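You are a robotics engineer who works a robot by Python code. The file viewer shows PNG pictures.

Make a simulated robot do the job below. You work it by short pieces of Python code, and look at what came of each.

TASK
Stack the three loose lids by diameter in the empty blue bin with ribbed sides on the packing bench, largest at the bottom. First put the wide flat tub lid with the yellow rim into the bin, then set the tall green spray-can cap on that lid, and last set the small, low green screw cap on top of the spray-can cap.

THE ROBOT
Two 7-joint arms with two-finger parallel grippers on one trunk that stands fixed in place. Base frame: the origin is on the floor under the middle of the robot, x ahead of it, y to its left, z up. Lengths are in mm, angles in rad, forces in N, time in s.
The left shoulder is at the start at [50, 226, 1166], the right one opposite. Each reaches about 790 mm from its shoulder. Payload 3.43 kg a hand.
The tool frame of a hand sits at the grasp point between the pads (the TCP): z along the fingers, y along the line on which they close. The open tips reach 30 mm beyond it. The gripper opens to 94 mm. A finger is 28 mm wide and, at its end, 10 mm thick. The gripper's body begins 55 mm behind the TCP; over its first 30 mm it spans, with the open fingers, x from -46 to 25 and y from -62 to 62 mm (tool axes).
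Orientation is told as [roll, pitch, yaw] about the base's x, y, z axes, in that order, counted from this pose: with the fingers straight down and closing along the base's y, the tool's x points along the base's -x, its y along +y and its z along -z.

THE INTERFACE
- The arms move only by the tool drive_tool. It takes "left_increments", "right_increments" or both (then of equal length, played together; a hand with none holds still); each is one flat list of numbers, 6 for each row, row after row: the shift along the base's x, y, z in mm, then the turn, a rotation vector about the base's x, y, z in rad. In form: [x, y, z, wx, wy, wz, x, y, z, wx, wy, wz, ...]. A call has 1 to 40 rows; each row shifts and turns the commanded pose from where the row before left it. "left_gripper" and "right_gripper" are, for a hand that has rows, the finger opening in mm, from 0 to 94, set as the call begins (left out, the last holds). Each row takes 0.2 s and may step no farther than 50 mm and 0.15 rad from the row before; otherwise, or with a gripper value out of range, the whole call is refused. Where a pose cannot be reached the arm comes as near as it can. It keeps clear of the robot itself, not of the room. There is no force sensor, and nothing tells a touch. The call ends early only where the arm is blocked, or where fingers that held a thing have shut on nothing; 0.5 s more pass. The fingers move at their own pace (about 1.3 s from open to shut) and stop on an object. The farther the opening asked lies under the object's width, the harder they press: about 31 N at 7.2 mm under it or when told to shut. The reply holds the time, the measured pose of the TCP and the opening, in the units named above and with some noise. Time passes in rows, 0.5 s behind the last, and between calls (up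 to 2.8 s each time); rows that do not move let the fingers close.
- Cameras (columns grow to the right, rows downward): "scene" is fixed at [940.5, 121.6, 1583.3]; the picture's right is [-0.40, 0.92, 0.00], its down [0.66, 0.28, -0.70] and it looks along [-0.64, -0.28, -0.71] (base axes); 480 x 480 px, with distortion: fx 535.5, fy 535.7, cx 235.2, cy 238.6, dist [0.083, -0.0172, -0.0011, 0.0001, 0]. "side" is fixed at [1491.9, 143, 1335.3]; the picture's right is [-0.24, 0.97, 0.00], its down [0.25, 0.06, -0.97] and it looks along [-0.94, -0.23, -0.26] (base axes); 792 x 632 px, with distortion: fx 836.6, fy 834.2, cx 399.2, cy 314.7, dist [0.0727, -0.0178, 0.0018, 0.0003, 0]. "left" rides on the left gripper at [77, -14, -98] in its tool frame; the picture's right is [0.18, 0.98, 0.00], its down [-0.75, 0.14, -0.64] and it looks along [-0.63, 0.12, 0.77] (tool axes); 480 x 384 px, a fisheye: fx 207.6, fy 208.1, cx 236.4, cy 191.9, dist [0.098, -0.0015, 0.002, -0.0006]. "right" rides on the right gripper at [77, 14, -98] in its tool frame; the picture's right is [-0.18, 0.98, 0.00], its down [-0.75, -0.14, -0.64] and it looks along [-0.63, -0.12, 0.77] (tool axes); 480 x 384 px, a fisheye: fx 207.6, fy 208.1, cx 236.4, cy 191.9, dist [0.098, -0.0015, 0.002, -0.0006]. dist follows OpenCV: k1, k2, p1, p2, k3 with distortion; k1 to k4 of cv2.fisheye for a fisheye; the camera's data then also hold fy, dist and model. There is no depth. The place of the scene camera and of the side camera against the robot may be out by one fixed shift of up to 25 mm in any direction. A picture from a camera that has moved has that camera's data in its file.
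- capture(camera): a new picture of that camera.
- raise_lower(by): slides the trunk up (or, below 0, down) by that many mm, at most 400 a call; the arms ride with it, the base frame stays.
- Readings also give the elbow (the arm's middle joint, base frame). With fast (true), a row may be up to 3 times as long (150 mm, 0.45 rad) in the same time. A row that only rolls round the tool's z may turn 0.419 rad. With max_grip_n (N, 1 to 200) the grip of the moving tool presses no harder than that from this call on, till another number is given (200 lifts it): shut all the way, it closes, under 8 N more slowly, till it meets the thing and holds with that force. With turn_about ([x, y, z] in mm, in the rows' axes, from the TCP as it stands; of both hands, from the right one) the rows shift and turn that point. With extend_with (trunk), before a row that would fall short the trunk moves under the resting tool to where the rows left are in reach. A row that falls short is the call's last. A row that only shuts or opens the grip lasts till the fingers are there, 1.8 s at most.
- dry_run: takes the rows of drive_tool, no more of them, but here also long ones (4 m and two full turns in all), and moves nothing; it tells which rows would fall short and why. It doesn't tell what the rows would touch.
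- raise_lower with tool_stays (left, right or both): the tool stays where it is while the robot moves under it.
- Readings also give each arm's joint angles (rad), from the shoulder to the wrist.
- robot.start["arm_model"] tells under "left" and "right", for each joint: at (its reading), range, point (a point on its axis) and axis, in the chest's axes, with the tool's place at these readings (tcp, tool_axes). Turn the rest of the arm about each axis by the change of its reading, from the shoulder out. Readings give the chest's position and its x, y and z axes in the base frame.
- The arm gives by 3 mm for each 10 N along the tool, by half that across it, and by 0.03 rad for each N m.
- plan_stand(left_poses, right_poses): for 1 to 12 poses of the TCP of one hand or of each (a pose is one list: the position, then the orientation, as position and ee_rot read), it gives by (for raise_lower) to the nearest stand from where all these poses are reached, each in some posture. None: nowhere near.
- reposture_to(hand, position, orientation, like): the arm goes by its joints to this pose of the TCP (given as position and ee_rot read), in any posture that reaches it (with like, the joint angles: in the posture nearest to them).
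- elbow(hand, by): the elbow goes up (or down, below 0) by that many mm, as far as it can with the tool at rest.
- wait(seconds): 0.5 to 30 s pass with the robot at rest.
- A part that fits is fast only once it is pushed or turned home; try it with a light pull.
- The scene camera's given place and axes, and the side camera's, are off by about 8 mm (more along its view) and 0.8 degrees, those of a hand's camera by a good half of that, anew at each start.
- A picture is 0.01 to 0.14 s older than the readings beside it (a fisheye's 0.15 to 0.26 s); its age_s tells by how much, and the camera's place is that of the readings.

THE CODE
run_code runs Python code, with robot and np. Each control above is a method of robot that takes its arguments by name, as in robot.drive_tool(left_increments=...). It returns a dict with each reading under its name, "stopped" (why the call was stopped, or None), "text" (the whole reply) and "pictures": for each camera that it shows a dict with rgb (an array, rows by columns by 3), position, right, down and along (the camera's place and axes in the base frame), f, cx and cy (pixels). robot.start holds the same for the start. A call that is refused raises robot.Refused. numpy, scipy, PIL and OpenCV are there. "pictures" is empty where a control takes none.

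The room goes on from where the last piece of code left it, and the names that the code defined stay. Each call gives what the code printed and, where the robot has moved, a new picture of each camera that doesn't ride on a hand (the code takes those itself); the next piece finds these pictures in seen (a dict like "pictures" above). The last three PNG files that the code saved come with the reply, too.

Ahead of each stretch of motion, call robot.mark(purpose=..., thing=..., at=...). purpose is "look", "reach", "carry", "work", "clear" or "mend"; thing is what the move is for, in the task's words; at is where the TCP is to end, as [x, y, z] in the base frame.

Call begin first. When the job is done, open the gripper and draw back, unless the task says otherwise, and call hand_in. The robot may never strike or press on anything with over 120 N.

Request:
begin()

```text
The code runs in /workdir/runs/start0.
time: 0.0
left_position: [344.6, 38.5, 1251.3]
left_ee_rot: [-0.001, 0.0, 0.003]
left_opening: 94.2
left_joint angles: [2.129, 0.33, -1.326, 1.606, -0.988, 1.93, -1.686]
left_elbow: [297.5, 306.7, 1328.5]
right_position: [288.6, -191.7, 1158.8]
right_ee_rot: [0.001, 0.001, 0.0]
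right_opening: 94.1
right_joint angles: [1.758, 0.892, -1.04, 2.22, -1.026, 2.011, -1.658]
right_elbow: [247.9, -454.5, 1214.8]
trunk travel left (down, up): [-194.0, 73.0]
chest position: [0.9, 0.7, 1167.1]
chest axes: [[1.0, 0.0004, 0.0], [-0.0004, 1.0, 0.0], [0.0, 0.0, 1.0]]
at 0 s; pictures: scene, side
```

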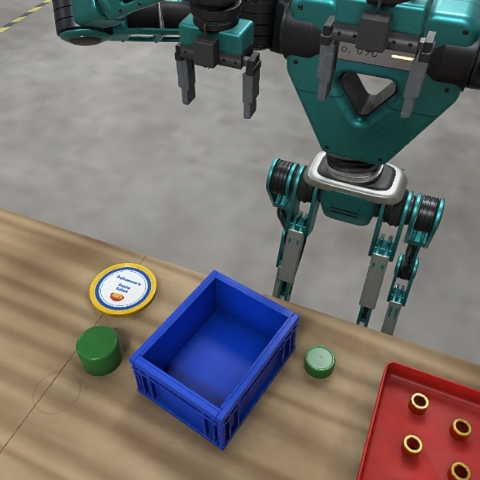

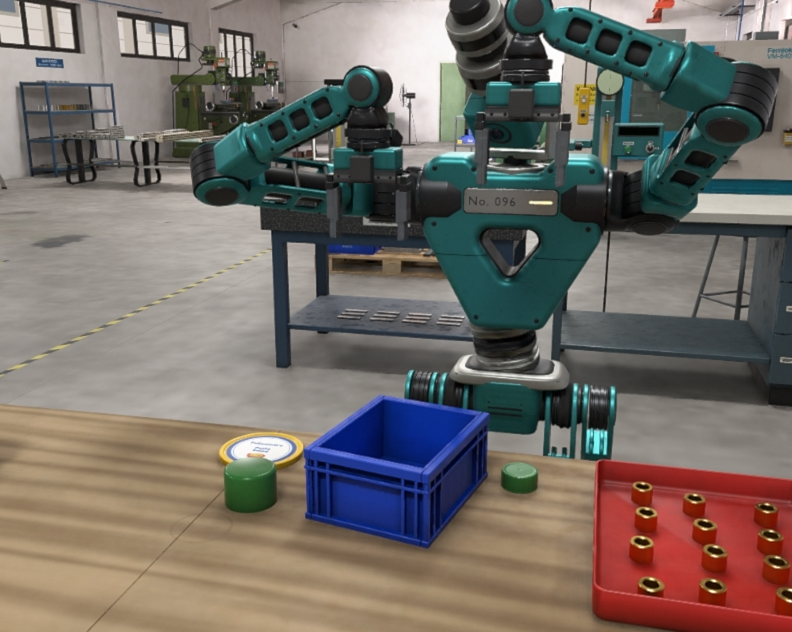

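```python
import cv2, json
from PIL import Image
print(robot.start.keys())
for k,v in robot.start.items():
    if k not in('pictures','text'): print(k, v)
for k,p in robot.start['pictures'].items():
    print(k,{a:b for a,b in p.items() if a!='rgb'})
print([m for m in dir(robot) if not m.startswith('_')])
P0={}
for c in ['scene','side','left','right']:
    r=robot.capture(camera=c)
    P0[c]=r['pictures'][c]
    print(c,{a:b for a,b in P0[c].items() if a!='rgb'})
def save(img,name,s=1,box=None):
    if box: img=img[box[1]:box[3],box[0]:box[2]]
    Image.fromarray(cv2.resize(img,None,fx=s,fy=s,interpolation=cv2.INTER_CUBIC)).save(name)
save(P0['left']['rgb'],'l.png',2)
save(P0['right']['rgb'],'r.png',2)
save(P0['scene']['rgb'],'s.png',4,(60,240,360,470))
```

```text
dict_keys(['stopped', 'text', 'time', 'left_position', 'left_ee_rot', 'left_opening', 'left_joint angles', 'left_elbow', 'right_position', 'right_ee_rot', 'right_opening', 'right_joint angles', 'right_elbow', 'trunk travel left (down, up)', 'chest position', 'chest axes', 'pictures', 'arm_model'])
stopped None
time 0.0
left_position [344.6, 38.5, 1251.3]
left_ee_rot [-0.001, 0.0, 0.003]
left_opening 94.2
left_joint angles [2.129, 0.33, -1.326, 1.606, -0.988, 1.93, -1.686]
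left_elbow [297.5, 306.7, 1328.5]
right_position [288.6, -191.7, 1158.8]
right_ee_rot [0.001, 0.001, 0.0]
right_opening 94.1
right_joint angles [1.758, 0.892, -1.04, 2.22, -1.026, 2.011, -1.658]
right_elbow [247.9, -454.5, 1214.8]
trunk travel left (down, up) [-194.0, 73.0]
chest position [0.9, 0.7, 1167.1]
chest axes [[1.0, 0.0004, 0.0], [-0.0004, 1.0, 0.0], [0.0, 0.0, 1.0]]
arm_model {'left': {'at': [2.12983, 0.33004, -1.3268, 1.60623, -0.98821, 1.93086, -1.68669], 'range': [[-1.15192, 2.96706], [-0.40143, 2.56563], [-2.56563, 2.56563], [0.03491, 2.51327], [-2.86234, 2.86234], [-2.00713, 2.00713], [-3.00197, 3.00197]], 'point': [[50.0, 161.2, 0.0], [50.0, 225.6, 0.0], [123.1, 255.2, 45.7], [296.4, 305.7, 159.9], [322.9, 224.2, 203.4], [344.9, 38.5, 274.1], [344.9, 38.4, 219.1]], 'axis': [[0.0, -1.0, 0.0], [-0.5304, 0.0, 0.8477], [-0.802, -0.3241, -0.5018], [0.5811, -0.2285, -0.7811], [-0.11, 0.9289, -0.3536], [0.9931, 0.1176, -0.0001], [-0.0001, 0.0014, 1.0]], 'slides': [False, False, False, False, False, False, False], 'tcp': [344.9, 38.2, 84.1], 'tool_axes': [[-1.0, -0.002, -0.0001], [-0.002, 1.0, -0.0014], [0.0001, -0.0014, -1.0]]}, 'right': {'at': [1.75702, 0.89256, -1.03969, 2.21919, -1.02695, 2.00992, -1.65824], 'range': [[-1.15192, 2.96706], [-0.40143, 2.56563], [-2.56563, 2.56563], [0.03491, 2.51327], [-2.86234, 2.86234], [-2.00713, 2.00713], [-3.00197, 3.00197]], 'point': [[50.0, -161.2, 0.0], [50.0, -225.6, 0.0], [106.2, -296.6, 10.6], [248.6, -451.4, 47.7], [272.7, -372.4, 97.2], [288.4, -192.2, 182.2], [288.5, -192.2, 127.2]], 'axis': [[0.0, -1.0, 0.0], [0.1852, 0.0, -0.9827], [0.6166, -0.7787, 0.1162], [-0.5472, -0.3178, 0.7743], [0.0787, 0.9015, 0.4256], [-0.9962, 0.087, -0.0001], [0.0001, 0.0004, -1.0]], 'slides': [False, False, False, False, False, False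, False], 'tcp': [288.5, -192.1, -7.8], 'tool_axes': [[-1.0, -0.0003, -0.0001], [-0.0003, 1.0, 0.0004], [0.0001, 0.0004, -1.0]]}}
scene {'position': array([ 940.5,  121.6, 1583.3]), 'right': array([-0.3954,  0.9185,  0.    ]), 'down': array([ 0.6554,  0.2821, -0.7006]), 'along': array([-0.6436, -0.277 , -0.7135]), 'f': 535.5, 'cx': 235.2, 'cy': 238.6, 'fy': 535.7, 'dist': array([ 0.083 , -0.0172, -0.0011,  0.0001,  0.    ]), 'model': 'radial', 'age_s': 0.025}
right {'position': array([ 211.5, -179.4, 1257.6]), 'right': array([ 1.836e-01,  9.830e-01, -3.000e-04]), 'down': array([ 0.7547, -0.1407,  0.6408]), 'along': array([ 0.6299, -0.1179, -0.7677]), 'f': 207.6, 'cx': 236.4, 'cy': 191.9, 'fy': 208.1, 'dist': array([ 0.098 , -0.0015,  0.002 , -0.0006]), 'model': 'fisheye', 'age_s': 0.17}
left {'position': array([ 266.6,   25.1, 1347.4]), 'right': array([-0.1875,  0.9823, -0.0012]), 'down': array([0.7536, 0.1446, 0.6412]), 'along': array([ 0.63  ,  0.1194, -0.7674]), 'f': 207.6, 'cx': 236.4, 'cy': 191.9, 'fy': 208.1, 'dist': array([ 0.098 , -0.0015,  0.002 , -0.0006]), 'model': 'fisheye', 'age_s': 0.23}
side {'position': array([1491.9,  143. , 1335.3]), 'right': array([-0.2361,  0.9717,  0.    ]), 'down': array([ 0.248 ,  0.0602, -0.9669]), 'along': array([-0.9396, -0.2282, -0.2552]), 'f': 836.6, 'cx': 399.2, 'cy': 314.7, 'fy': 834.2, 'dist': array([ 0.0727, -0.0178,  0.0018,  0.0003,  0.    ]), 'model': 'radial', 'age_s': 0.029}
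['Refused', 'start']
scene {'position': array([ 940.5,  121.6, 1583.3]), 'right': array([-0.3954,  0.9185,  0.    ]), 'down': array([ 0.6554,  0.2821, -0.7006]), 'along': array([-0.6436, -0.277 , -0.7135]), 'f': 535.5, 'cx': 235.2, 'cy': 238.6, 'fy': 535.7, 'dist': array([ 0.083 , -0.0172, -0.0011,  0.0001,  0.    ]), 'model': 'radial', 'age_s': 0.025}
side {'position': array([1491.9,  143. , 1335.3]), 'right': array([-0.2361,  0.9717,  0.    ]), 'down': array([ 0.248 ,  0.0602, -0.9669]), 'along': array([-0.9396, -0.2282, -0.2552]), 'f': 836.6, 'cx': 399.2, 'cy': 314.7, 'fy': 834.2, 'dist': array([ 0.0727, -0.0178,  0.0018,  0.0003,  0.    ]), 'model': 'radial', 'age_s': 0.029}
left {'position': array([ 266.6,   25.1, 1347.4]), 'right': array([-0.1875,  0.9823, -0.0012]), 'down': array([0.7536, 0.1446, 0.6412]), 'along': array([ 0.63  ,  0.1194, -0.7674]), 'f': 207.6, 'cx': 236.4, 'cy': 191.9, 'fy': 208.1, 'dist': array([ 0.098 , -0.0015,  0.002 , -0.0006]), 'model': 'fisheye', 'age_s': 0.23}
right {'position': array([ 211.5, -179.4, 1257.6]), 'right': array([ 1.836e-01,  9.830e-01, -3.000e-04]), 'down': array([ 0.7547, -0.1407,  0.6408]), 'along': array([ 0.6299, -0.1179, -0.7677]), 'f': 207.6, 'cx': 236.4, 'cy': 191.9, 'fy': 208.1, 'dist': array([ 0.098 , -0.0015,  0.002 , -0.0006]), 'model': 'fisheye', 'age_s': 0.17}
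at 0 s; pictures: l.png, r.png, s.png
```

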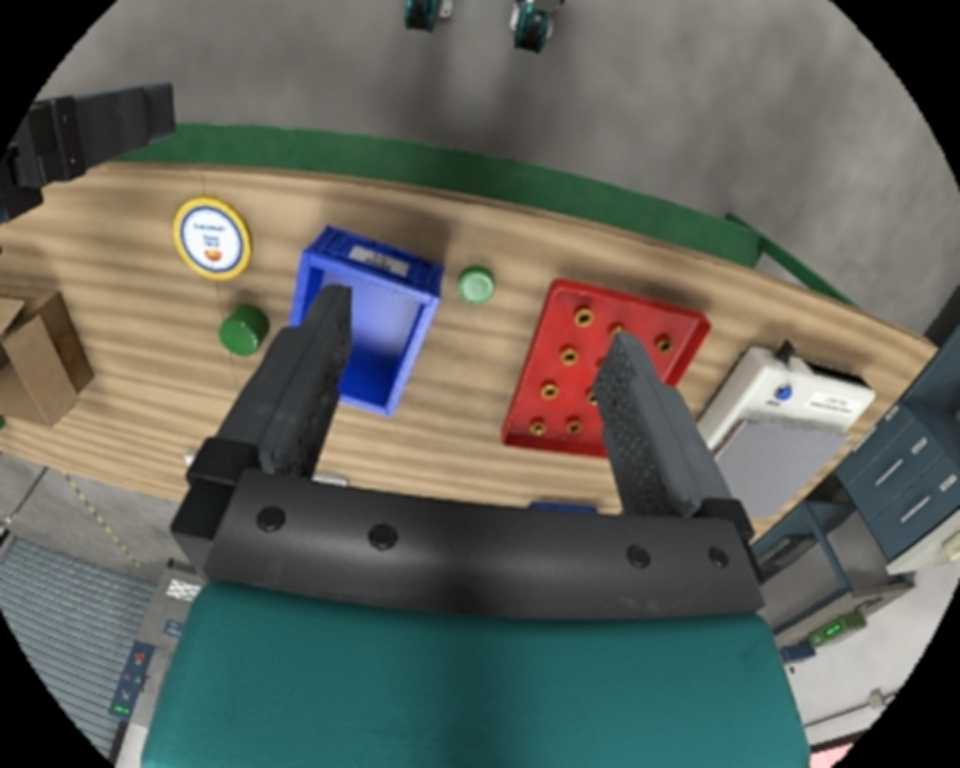

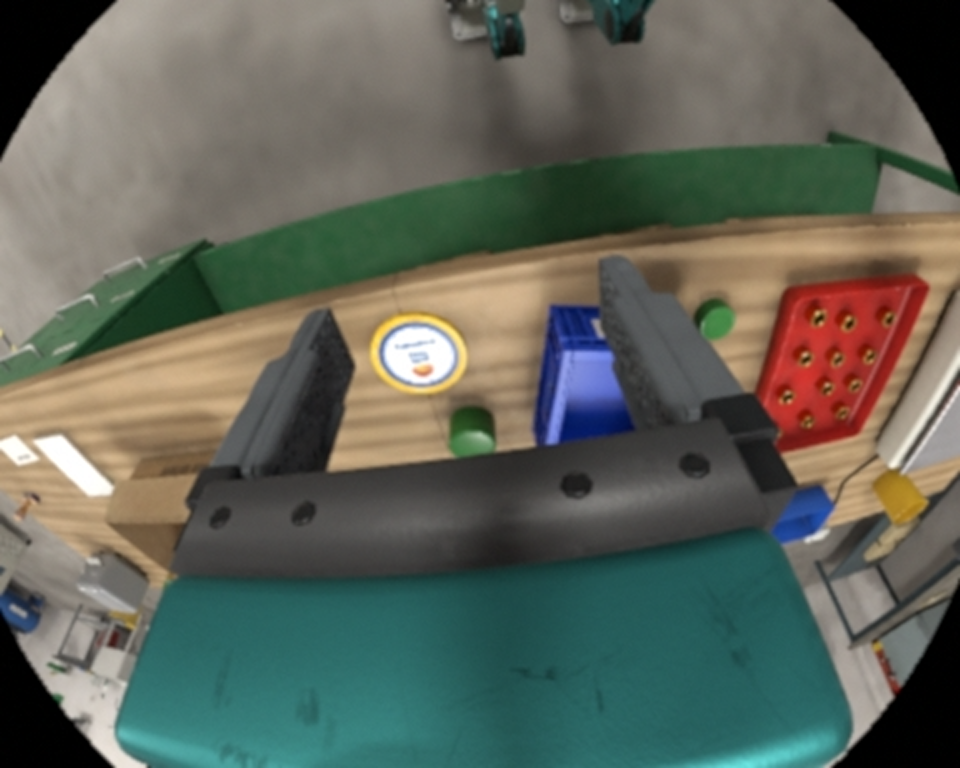

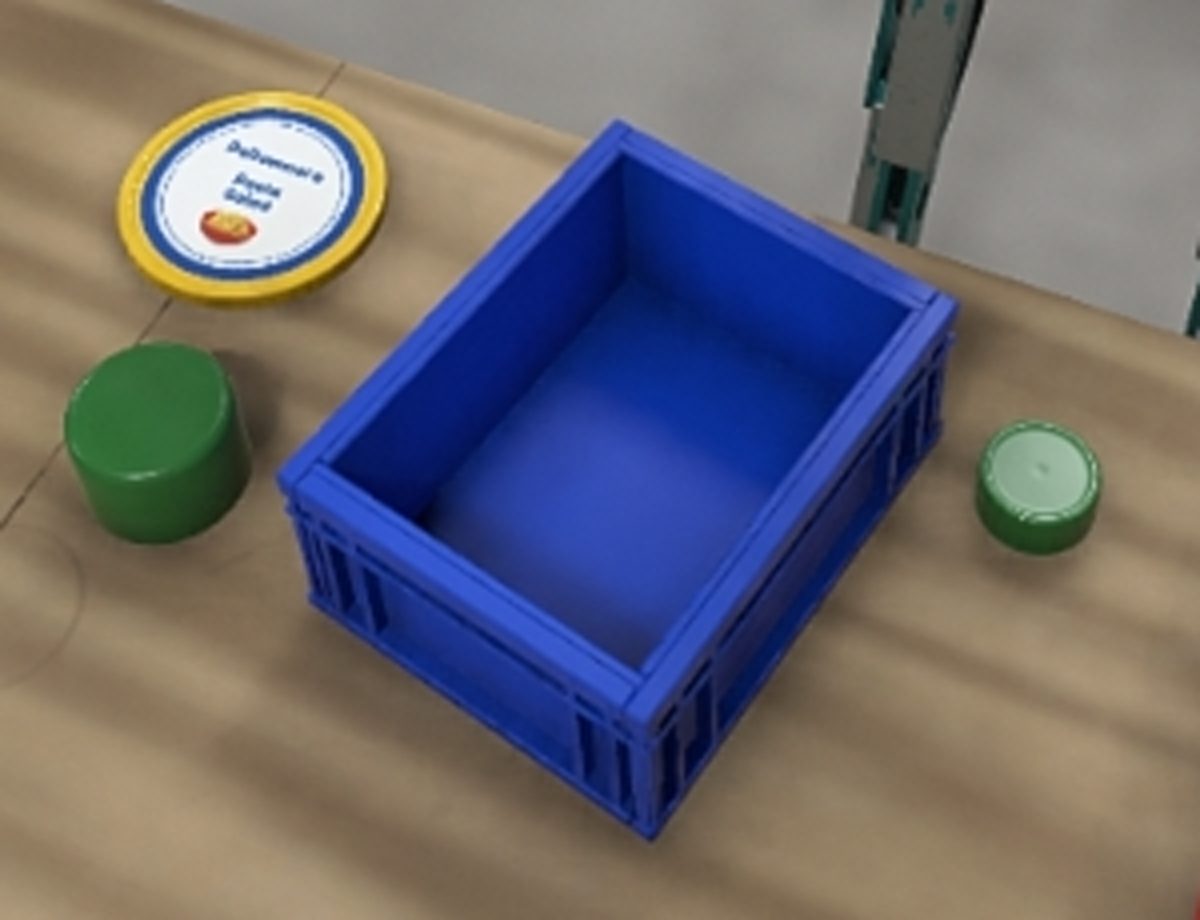

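```python
from scipy.spatial.transform import Rotation as Rot
from scipy.optimize import least_squares
def Rcam(p): return np.array([p['right'],p['down'],p['along']])
def Kof(p): return np.array([[p['f'],0,p['cx']],[0,p['fy'],p['cy']],[0,0,1.]])
def proj(p,X):
    X=np.atleast_2d(np.array(X,float)); c=(X-p['position'])@Rcam(p).T
    d=p['dist']
    if p['model']=='fisheye':
        r=np.hypot(c[:,0],c[:,1]); th=np.arctan2(r,c[:,2])
        td=th*(1+d[0]*th**2+d[1]*th**4+d[2]*th**6+d[3]*th**8)
        s=td/np.maximum(r,1e-9); x=c[:,0]*s; y=c[:,1]*s
    else:
        a=c[:,0]/c[:,2]; b=c[:,1]/c[:,2]; r2=a*a+b*b
        k=1+d[0]*r2+d[1]*r2**2+d[4]*r2**3
        x=a*k+2*d[2]*a*b+d[3]*(r2+2*a*a); y=b*k+d[2]*(r2+2*b*b)+2*d[3]*a*b
    return np.stack([p['f']*x+p['cx'],p['fy']*y+p['cy']],1)
def ray(p,uv):
    uv=np.atleast_2d(np.array(uv,float))
    if p['model']=='fisheye':
        x=(uv[:,0]-p['cx'])/p['f']; y=(uv[:,1]-p['cy'])/p['fy']; td=np.hypot(x,y); th=td.copy(); d=p['dist']
        for i in range(20):
            f=th*(1+d[0]*th**2+d[1]*th**4+d[2]*th**6+d[3]*th**8)-td
            th-=f/(1+3*d[0]*th**2+5*d[1]*th**4+7*d[2]*th**6+9*d[3]*th**8)
        s=np.sin(th)/np.maximum(td,1e-9); c=np.stack([x*s,y*s,np.cos(th)],1)
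    else:
        u=cv2.undistortPoints(uv.reshape(-1,1,2),Kof(p),np.array(p['dist'])).reshape(-1,2)
        c=np.c_[u,np.ones(len(u))]
    w=c@Rcam(p); return w/np.linalg.norm(w,axis=1,keepdims=True)
def onz(p,uv,z):
    d=ray(p,uv); t=(z-p['position'][2])/d[:,2]; return p['position']+d*t[:,None]
def tri(obs):
    A=np.zeros((3,3));b=np.zeros(3)
    for p,uv in obs:
        d=ray(p,uv)[0]; M=np.eye(3)-np.outer(d,d); A+=M; b+=M@p['position']
    X=np.linalg.solve(A,b); return X,[np.round(proj(p,X)[0]-uv,1) for p,uv in obs]
def cap(c,n=6):
    ps=[robot.capture(camera=c)['pictures'][c] for i in range(n)]
    p=dict(ps[-1]); p['rgb']=np.mean([q['rgb'].astype(float) for q in ps],0).round().astype(np.uint8)
    for k in ['position','right','down','along']: p[k]=np.mean([q[k] for q in ps],0)
    return p
def zoom(p,box,s,name=None,pts=None,grid=10,gamma=1.0):
    img=p['rgb'][box[1]:box[3],box[0]:box[2]]
    img=(255*(img/255.)**gamma).astype(np.uint8)
    im=cv2.resize(img,None,fx=s,fy=s,interpolation=cv2.INTER_CUBIC)
    f=lambda u,v:(int(round((u-box[0]+.5)*s-.5)),int(round((v-box[1]+.5)*s-.5)))
    if grid:
        for u in range((box[0]//grid+1)*grid,box[2],grid):
            x=f(u,0)[0]; cv2.line(im,(x,0),(x,8),(255,255,0),1); cv2.putText(im,str(u),(x-12,20),0,0.35,(255,255,0),1)
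        for v in range((box[1]//grid+1)*grid,box[3],grid):
            y=f(0,v)[1]; cv2.line(im,(0,y),(8,y),(255,255,0),1); cv2.putText(im,str(v),(10,y+4),0,0.35,(255,255,0),1)
    if pts is not None:
        for u,v in pts:
            if abs(u)<5000 and abs(v)<5000: cv2.circle(im,f(u,v),1,(255,0,255),-1)
    if name: Image.fromarray(im).save(name)
    return im
for c in P0: P0[c]=cap(c)
print(robot.capture(camera='side')['text'])
zoom(P0['side'],(205,380,555,560),4,'a.png',grid=20)
zoom(P0['left'],(75,85,265,220),6,'b.png')
zoom(P0['right'],(175,130,385,240),6,'c.png')
```

```text
taken
at 0 s; pictures: a.png, b.png, c.png
```

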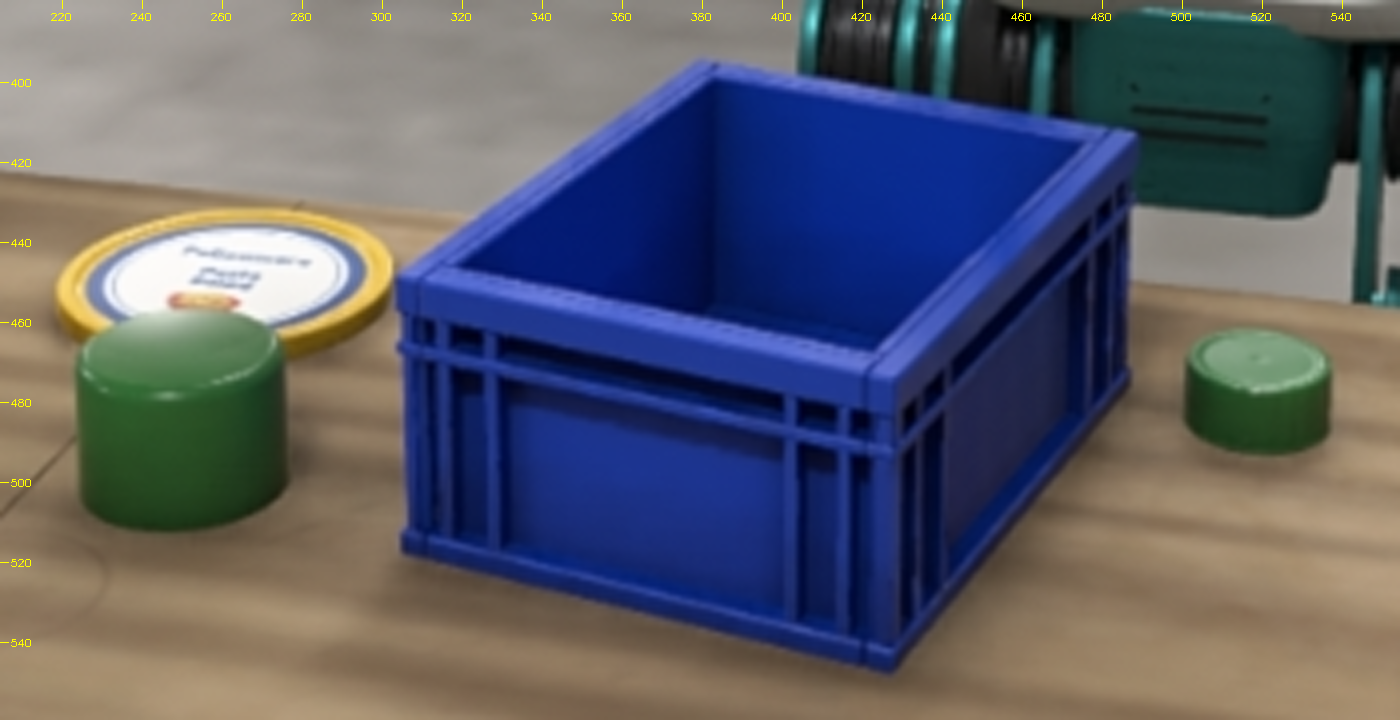

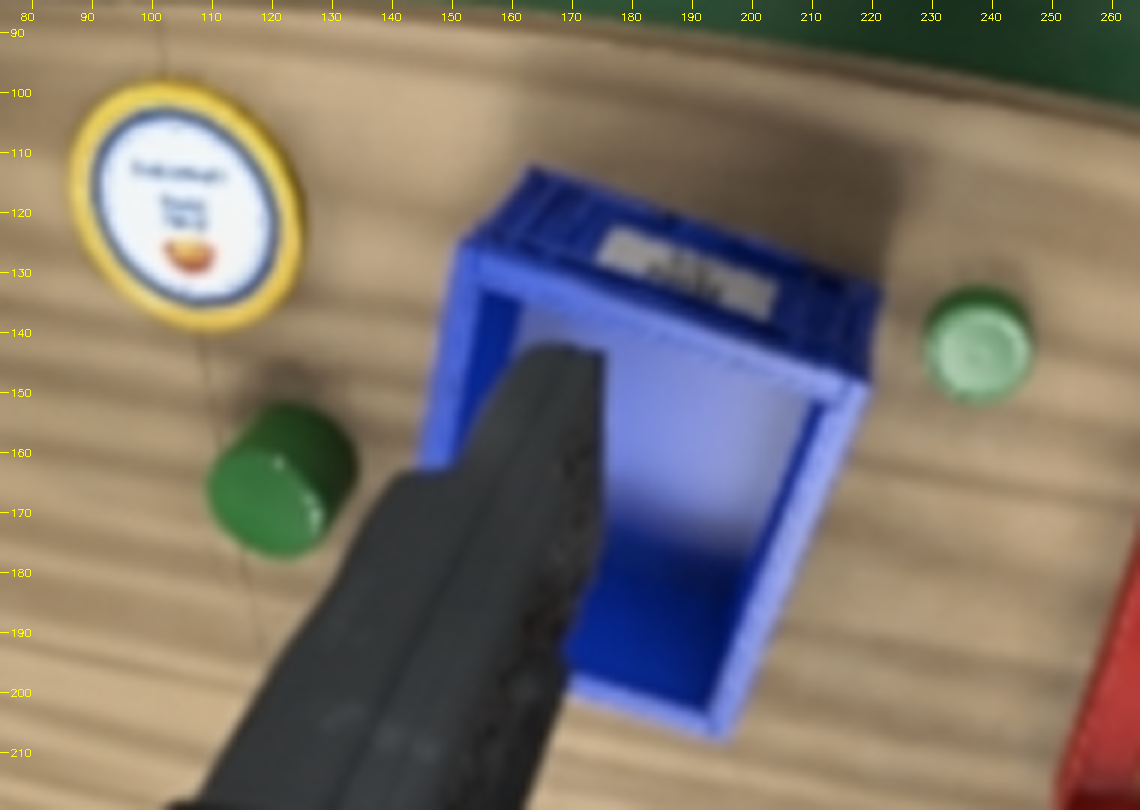

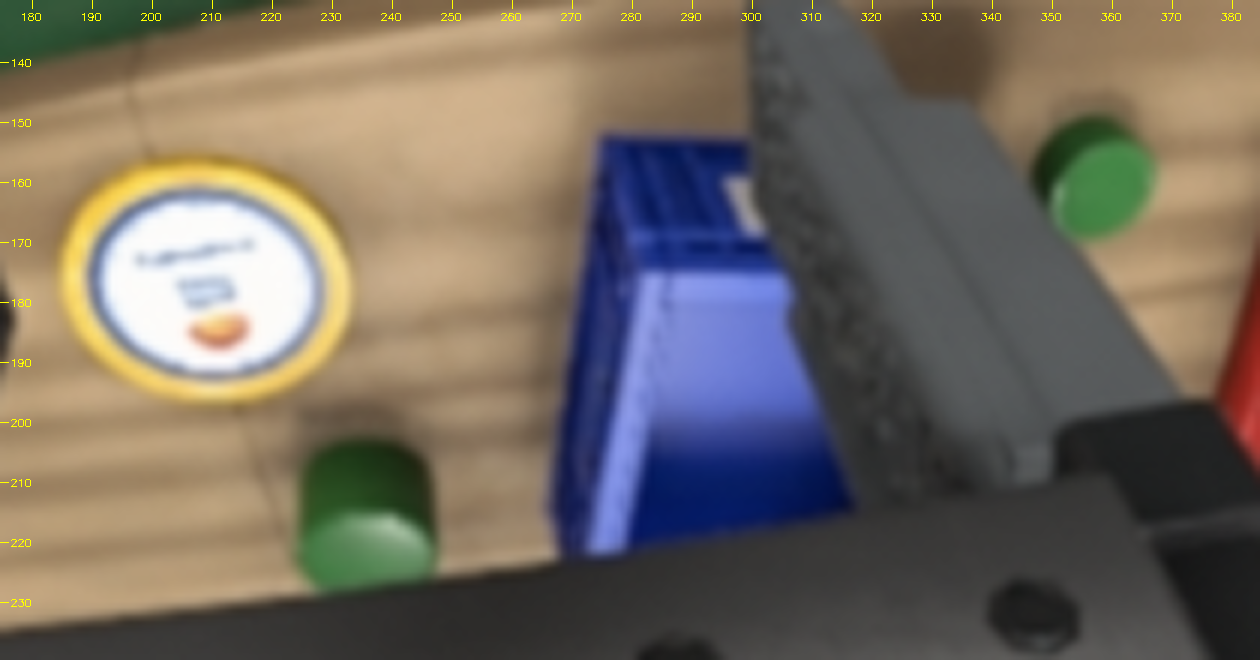

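```python
def Z(box,s): return lambda x,y: np.array([(x+.5)/s-.5+box[0],(y+.5)/s-.5+box[1]])
zs=Z((60,240),4); zd=Z((205,380),4); zl=Z((75,85),6); zr=Z((175,130),6)
obs={
'A_top':{'scene':zs(618,119),'side':zd(703,60),'left':zl(461,241),'right':zr(640,271)}, # near-robot, right
'B_top':{'scene':zs(959,303),'side':zd(1138,133),'left':zl(871,382)},
'C_top':{'scene':zs(643,724),'side':zd(893,377),'left':zl(729,742)},
'D_top':{'scene':zs(277,472),'side':zd(396,277)},
'C_bot':{'scene':zs(652,842),'side':zd(892,674)},
'D_bot':{'scene':zs(309,601),'side':zd(402,551),'right':zr(548,514)},
'B_bot':{'scene':zs(943,436),'side':zd(1131,386),'left':zl(883,289)},
'A_bot':{'left':zl(531,165),'right':zr(600,134)},
'lid':{'scene':zs(252,194),'side':zd(225,277),'left':zl(186,208),'right':zr(207,283)},
'logo':{'scene':zs(228,226),'left':zl(190,256),'right':zr(220,330)},
'small':{'scene':zs(1041,469),'side':zd(1259,358),'left':zl(978,353),'right':zr(1103,189)},
'spray':{'scene':zs(150,410),'side':zd(180,354),'left':zl(267,503)},
}
for k,o in obs.items():
    X,res=tri([(P0[c],uv) for c,uv in o.items()]); print(k,X.round(1),res)
zoom(P0['scene'],(150,0,460,140),4,'a.png',grid=20)
zoom(P0['side'],(310,80,590,260),5,'b.png',grid=20)
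```

```text
A_top [ 447.7 -131.8  940.4] [array([-2.9,  4.7]), array([ 3.9, -2.3]), array([-3.8, -2.7]), array([2.9, 0.3])]
B_top [479.9  22.8 943.6] [array([-1.3,  4.8]), array([ 5.1, -4.7]), array([-2.6, -1.9])]
C_top [671.4 -16.8 943. ] [array([-1.9,  6.5]), array([ 6.9, -5.8]), array([-2.4, -1.8])]
D_top [ 621.9 -181.8  925.8] [array([-2.2, -0.8]), array([2.7, 0.9])]
C_bot [654.  -24.2 835.5] [array([-2.1, -0.8]), array([2.9, 0.5])]
D_bot [ 636.7 -175.   852.7] [array([-4.7,  3.6]), array([ 4., -5.]), array([-0.1, -1.6])]
B_bot [481.1  23.  856.6] [array([-2. ,  5.2]), array([ 5.1, -5.2]), array([-1.9, -1.9])]
A_bot [ 466.6 -133.9  818.8] [array([ 0.2, -0.4]), array([-0.1,  0.5])]
lid [ 483.7 -292.4  858. ] [array([-3.3,  3.8]), array([ 5.3, -1.3]), array([-3.1, -2.1]), array([1.7, 0.5])]
logo [ 502.2 -286.9  866.8] [array([-1.3,  1.5]), array([-2.7, -2.2]), array([3.4, 0.6])]
small [491.1  63.6 873.9] [array([-2.1,  5.2]), array([ 4.1, -3.9]), array([-2.7, -3.4]), array([2. , 1.2])]
spray [ 612.7 -249.6  895. ] [array([-3.7,  5.6]), array([ 7.4, -3.2]), array([-2.2, -1.3])]
at 0 s; pictures: a.png, b.png
```

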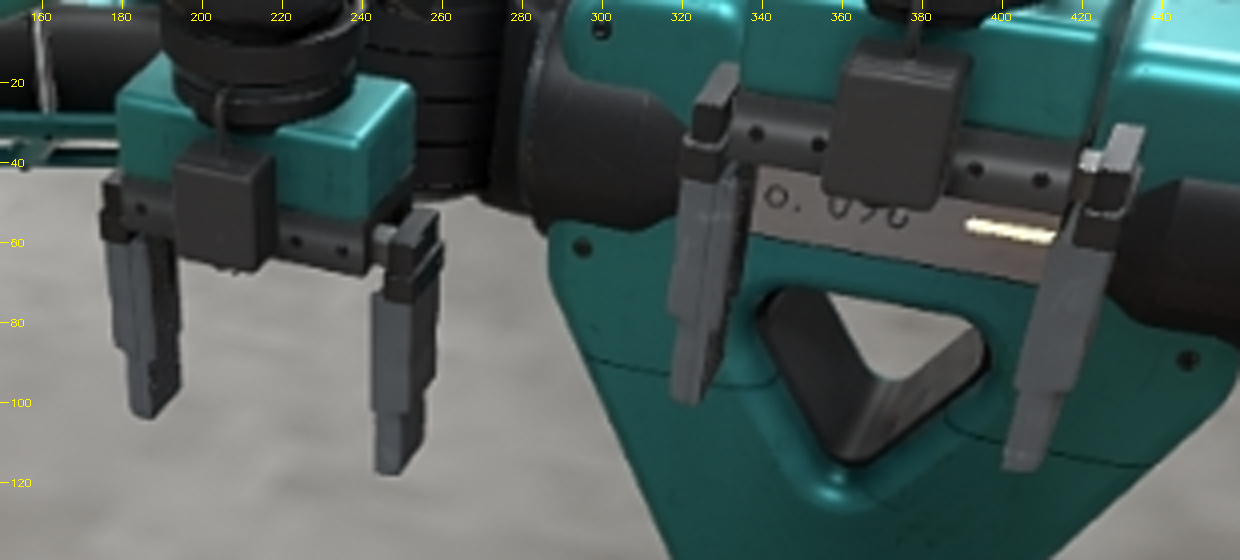

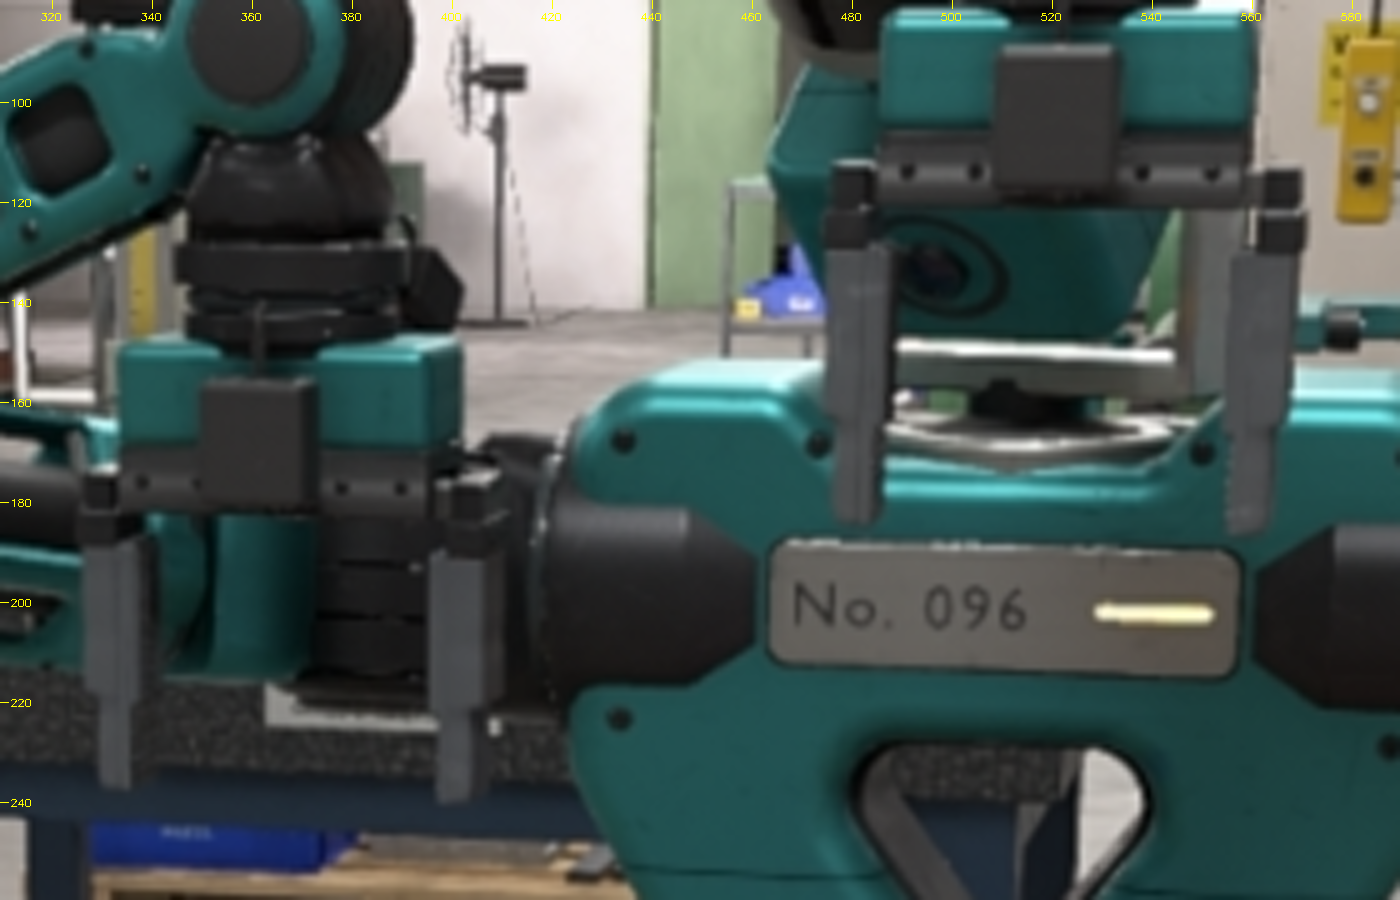

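```python
for c in P0: P0[c]=cap(c,16)
zoom(P0['side'],(212,424,312,476),14,'a.png')
zoom(P0['scene'],(82,256,164,322),14,'b.png')
zoom(P0['right'],(178,148,240,202),16,'c.png')
```

```text
at 0 s; pictures: a.png, b.png, c.png
```

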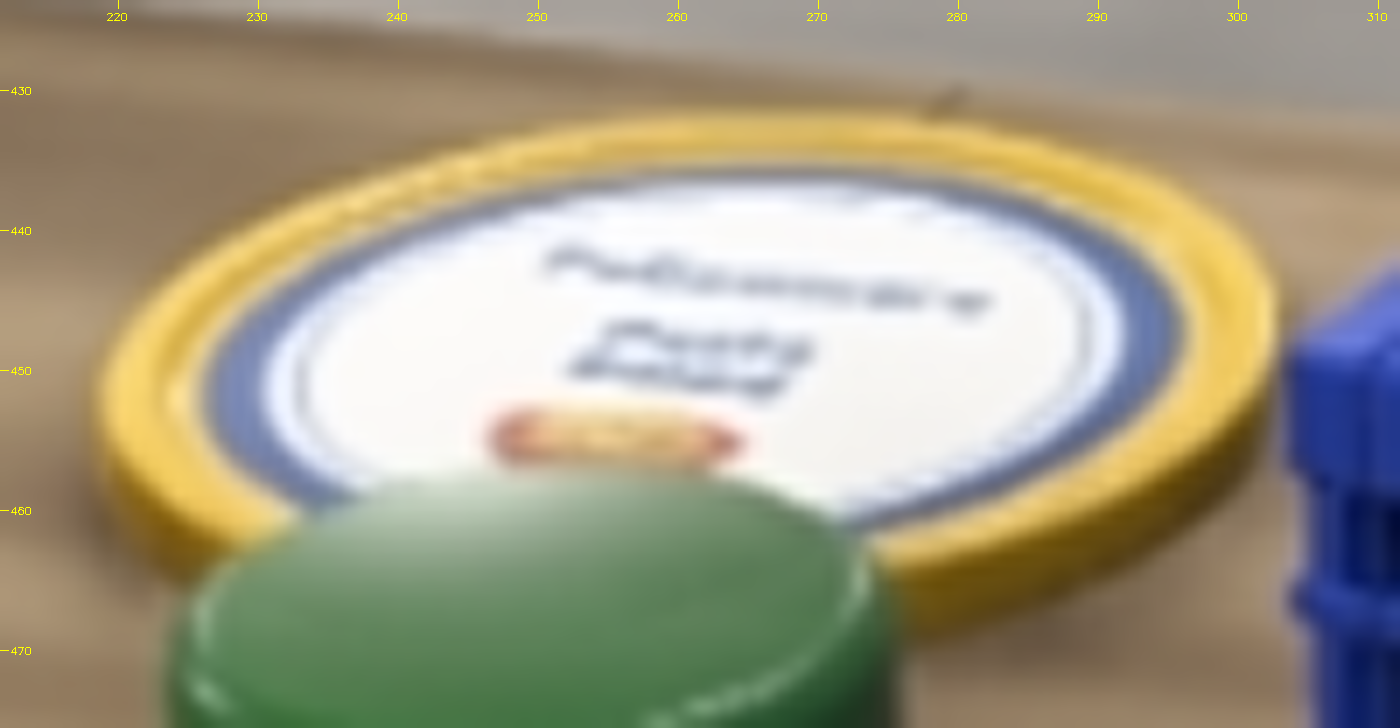

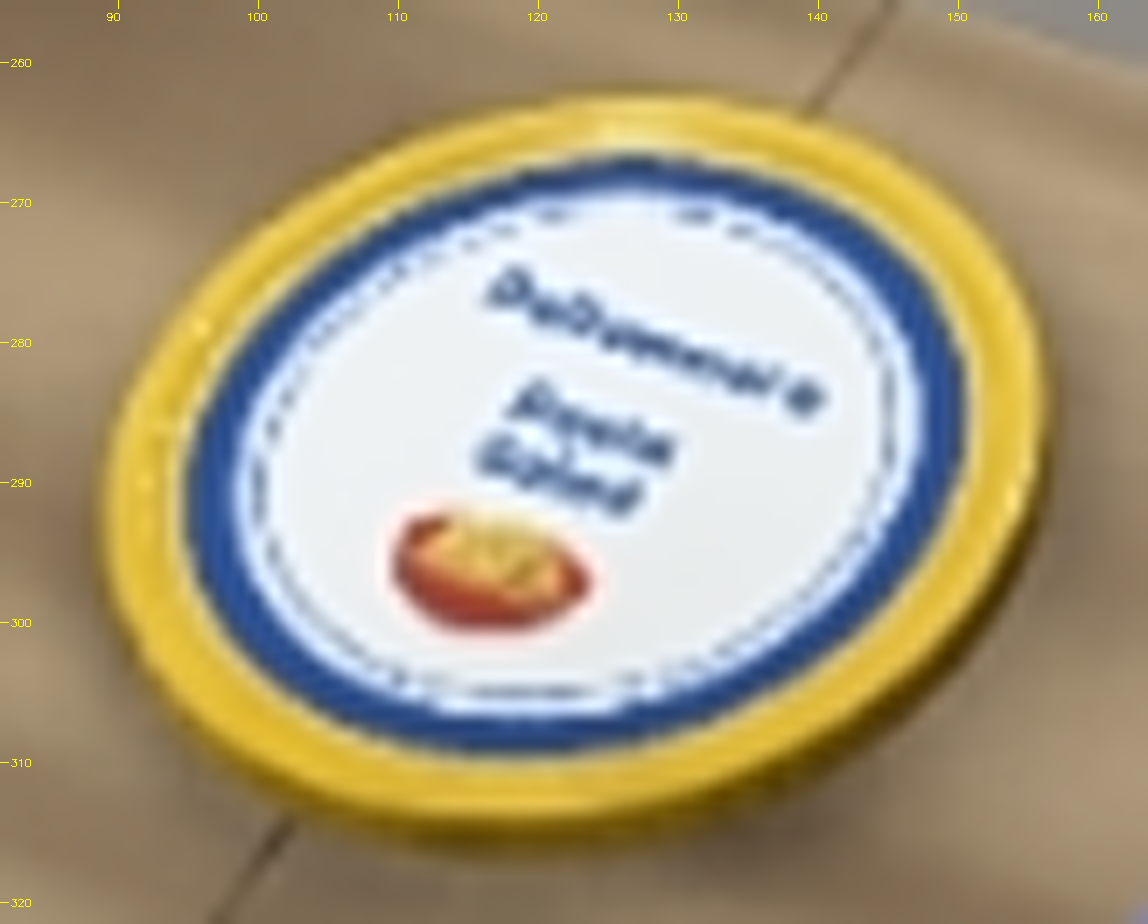

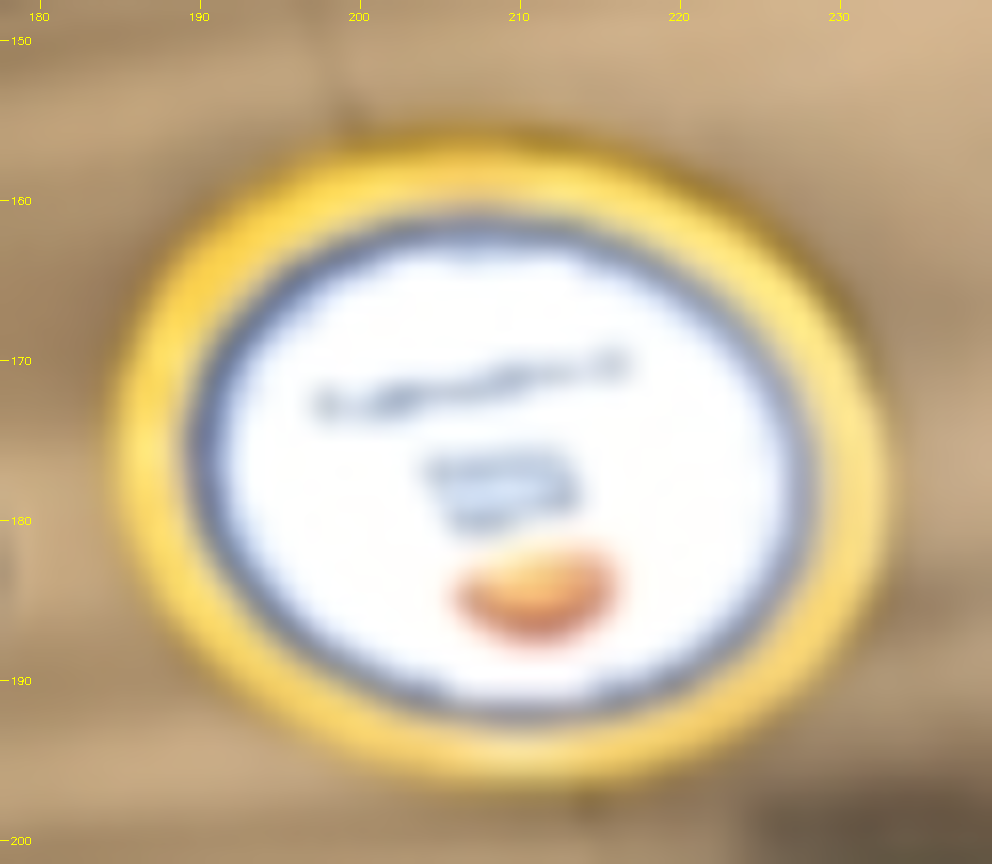

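```python
R0=np.diag([-1.,1,-1])
def Rtool(e): return Rot.from_euler('xyz',e).as_matrix()@R0
S=robot.start
def adj(p,d):
    q=dict(p); Rm=Rot.from_rotvec(d[3:6]).as_matrix()
    q['position']=p['position']+d[:3]
    for k in['right','down','along']: q[k]=Rm@p[k]
    return q
za=Z((150,0),4); zb=Z((310,80),5)
# finger tips, front-bottom edge centre
tipobs=[('right',-1,za(141,418),zb(116,790)),('right',1,za(388,474),zb(453,802)),('left',-1,za(684,404),zb(851,523)),('left',1,za(1020,471),zb(1246,534))]
# screws on the front of the body (y=+-40?,+-22?)
scr=[('right',-1,0,za(141,209),zb(142,482)),('right',1,1,za(297,242),zb(342,488)),('right',1,0,za(343,251),zb(402,489)),
     ('left',-1,0,za(757,134),zb(908,172)),('left',-1,1,za(819,145),zb(976,172)),('left',1,1,za(975,170),zb(1143,173)),('left',1,0,za(1041,180),zb(1212,174))]
cams=['scene','side','left','right']
def binpts(b):
    cx,cy,yaw,L,W,zt,H,dl=b; c,s=np.cos(yaw),np.sin(yaw); out={}
    for n,(i,j) in {'A':(-1,-1),'B':(-1,1),'C':(1,1),'D':(1,-1)}.items():
        for t,z,e in(('top',zt+H,0),('bot',zt,dl)):
            u,v=i*(L/2-e),j*(W/2-e); out[n+'_'+t]=np.array([cx+c*u-s*v,cy+s*u+c*v,z])
    return out
zz=Z((212,424),14); zy=Z((82,256),14); zx=Z((178,148),16)
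obs['logo']={'scene':zy(490,570),'side':zz(617,440),'left':zl(190,256),'right':zx(536,595)}
obs['lid']={'scene':zy(577,455),'side':zz(693,358),'left':zl(186,208),'right':zx(505,470)}
free=['lid','logo','small','spray']
def resid(x):
    C={c:adj(P0[c],x[6*i:6*i+6]) for i,c in enumerate(cams)}
    r=[]
    sh=x[24:27]; r+=list(sh/14)
    for i,c in enumerate(cams):
        d=x[6*i:6*i+6]
        if i<2: r+=list((d[:3]-sh)/8)+list(d[3:]/0.010)
        else: r+=list(d[:3]/3)+list(d[3:]/0.006)
    pts=binpts(x[27:35])
    for i,k in enumerate(free): pts[k]=x[35+3*i:38+3*i]
    for k,o in obs.items():
        for c,uv in o.items(): r+=list((proj(C[c],pts[k])[0]-uv)/0.5)
    tx,sx,sy0,sy1,sz=x[47:52]; r+=[(tx-11)/3,(sx-20)/6]
    for h,sg,a,b in tipobs:
        X=np.array(S[h+'_position'])+[tx,sg*52,-30]
        r+=list((proj(C['scene'],X)[0]-a)/0.7)+list((proj(C['side'],X)[0]-b)/0.7)
    for h,sg,k,a,b in scr:
        X=np.array(S[h+'_position'])+[sx,sg*(sy1 if k else sy0),sz]
        r+=list((proj(C['scene'],X)[0]-a)/0.6)+list((proj(C['side'],X)[0]-b)/0.6)
    return np.array(r)
x0=np.r_[np.zeros(27),560,-80,-0.2,200,150,850,90,1,484,-292,858,502,-287,858,491,63,874,612,-250,895,11,20,40,22,65]
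sol=least_squares(resid,x0,x_scale='jac'); x=sol.x
sd=np.sqrt(np.diag(np.linalg.inv(sol.jac.T@sol.jac)))
np.set_printoptions(suppress=True,precision=3,linewidth=150)
print(2*sol.cost,len(sol.fun)-len(x))
print(x[:24].reshape(4,6)); print(x[24:27]); print('bin',x[27:35],sd[27:35]); print(x[35:47].reshape(4,3),sd[35:47]); print(x[47:])
C0={c:adj(P0[c],x[6*i:6*i+6]) for i,c in enumerate(cams)}; xba=x.copy()
zl_=x[37]
print('lid dia', np.linalg.norm(np.diff(onz(C0['side'],[zz(95,400),zz(1280,320)],zl_),axis=0)))
print('edge',onz(C0['scene'],[zs(165,2),zs(343,63),zs(560,130),zs(1000,275),zs(1190,338)],x[32]))
print('edge',onz(C0['side'],[zd(0,172),zd(300,201),zd(1140,280),zd(1340,302)],x[32]))
```

```text
43.38372833154879 95
[[14.009  7.455  7.523 -0.004 -0.005  0.003]
 [ 4.265  7.774  9.041  0.004 -0.003  0.001]
 [-3.013 -2.522  2.678 -0.006  0.005  0.   ]
 [ 1.954  4.169  2.206  0.005  0.001 -0.002]]
[7.855 6.546 7.12 ]
bin [562.94  -73.083  -0.203 198.148 158.045 851.207  88.457  -0.193] [2.065 1.001 0.004 0.853 0.617 1.496 0.528 0.269]
[[ 486.407 -292.786  856.243]
 [ 508.012 -292.091  857.79 ]
 [ 493.974   66.919  871.653]
 [ 615.666 -251.993  892.02 ]] [2.121 1.366 1.556 2.127 1.399 1.563 2.266 0.806 1.559 2.208 1.578 1.617]
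[11.339 21.442 39.301 21.557 63.009]
lid dia 116.5608031059026
edge [[ 399.144 -396.854  851.207]
 [ 400.322 -298.65   851.207]
 [ 397.594 -187.216  851.207]
 [ 396.727   21.33   851.207]
 [ 396.407  103.171  851.207]]
edge [[ 403.83  -419.697  851.207]
 [ 403.442 -298.384  851.207]
 [ 397.557   16.249  851.207]
 [ 398.277   86.212  851.207]]
at 0 s; pictures: none, as the robot has not moved
```

```python
def circ(c,r,z,n=90):
    a=np.linspace(0,2*np.pi,n,endpoint=False); return np.c_[c[0]+r*np.cos(a),c[1]+r*np.sin(a),np.full(n,z)]
def seg(a,b,n=30): return np.linspace(np.array(a,float),np.array(b,float),n)
BIN=dict(c=xba[27:29].copy(),yaw=xba[29],L=xba[30],W=xba[31],zt=xba[32],H=xba[33])
def buv(u,v,z):
    c,s=np.cos(BIN['yaw']),np.sin(BIN['yaw']); return np.array([BIN['c'][0]+c*u-s*v,BIN['c'][1]+s*u+c*v,z])
def tob(X):
    X=np.atleast_2d(X); c,s=np.cos(BIN['yaw']),np.sin(BIN['yaw']); d=X[:,:2]-BIN['c']; return np.c_[c*d[:,0]+s*d[:,1],-s*d[:,0]+c*d[:,1],X[:,2]]
def rect(hl,hw,z,n=30):
    k=[buv(i*hl,j*hw,z) for i,j in[(-1,-1),(-1,1),(1,1),(1,-1)]]
    return np.vstack([seg(k[i],k[(i+1)%4],n) for i in range(4)])
zr_=BIN['zt']+BIN['H']
print('inner',tob(onz(C0['scene'],[zs(622,153),zs(911,311),zs(641,673),zs(329,463)],zr_)))
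print('inner',tob(onz(C0['side'],[zd(714,80),zd(1078,143),zd(868,353),zd(460,266)],zr_)))
for z in(850,853,856,859): print(z,tob(onz(C0['scene'],[zs(629,277),zs(421,516)],z)),tob(onz(C0['side'],[zd(714,307)],z)))
M=np.vstack([circ((486.4,-292.8),58.2,851),circ((486.4,-292.8),58.2,858),circ((615.7,-252),33,851),circ((615.7,-252),33,893),circ((494,67),23.5,851),circ((494,67),23.5,872),rect(99,79,zr_),rect(88,68,zr_),rect(88,68,854),seg((399,-450,851),(399,200,851),130)])
zoom(C0['scene'],(60,240,360,470),4,'a.png',proj(C0['scene'],M),20,gamma=0.7)
zoom(C0['side'],(205,380,555,560),4,'b.png',proj(C0['side'],M),20,gamma=0.7)
def finger_pts(pos,R,w,hw=14,t=10):
    out=[]
    for sg in(-1,1):
        for y in(w/2,w/2+t):
            out+= [seg((-hw,sg*y,30),(hw,sg*y,30),15),seg((-hw,sg*y,30),(-hw,sg*y,-30),13),seg((hw,sg*y,30),(hw,sg*y,-30),13)]
    return np.vstack(out)@R.T+pos
F=finger_pts(np.array(S['right_position']),Rtool(S['right_ee_rot']),94)
zoom(C0['right'],(80,100,400,260),4,'c.png',np.vstack([proj(P0['right'],F),proj(C0['right'],M)]),20,gamma=0.7)
```

```text
inner [[-85.841 -67.124 939.664]
 [-85.822  66.243 939.664]
 [ 86.053  68.276 939.664]
 [ 85.486 -67.095 939.664]]
inner [[-83.159 -66.141 939.664]
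 [-83.718  64.269 939.664]
 [ 87.306  66.123 939.664]
 [ 85.773 -65.305 939.664]]
850 [[-91.056 -70.822 850.   ]
 [ 47.413 -69.04  850.   ]] [[-96.021 -72.644 850.   ]]
853 [[-89.299 -69.413 853.   ]
 [ 48.609 -67.639 853.   ]] [[-90.166 -69.73  853.   ]]
856 [[-87.542 -68.005 856.   ]
 [ 49.805 -66.238 856.   ]] [[-84.31  -66.817 856.   ]]
859 [[-85.786 -66.596 859.   ]
 [ 51.001 -64.837 859.   ]] [[-78.454 -63.903 859.   ]]
at 0 s; pictures: a.png, b.png, c.png
```

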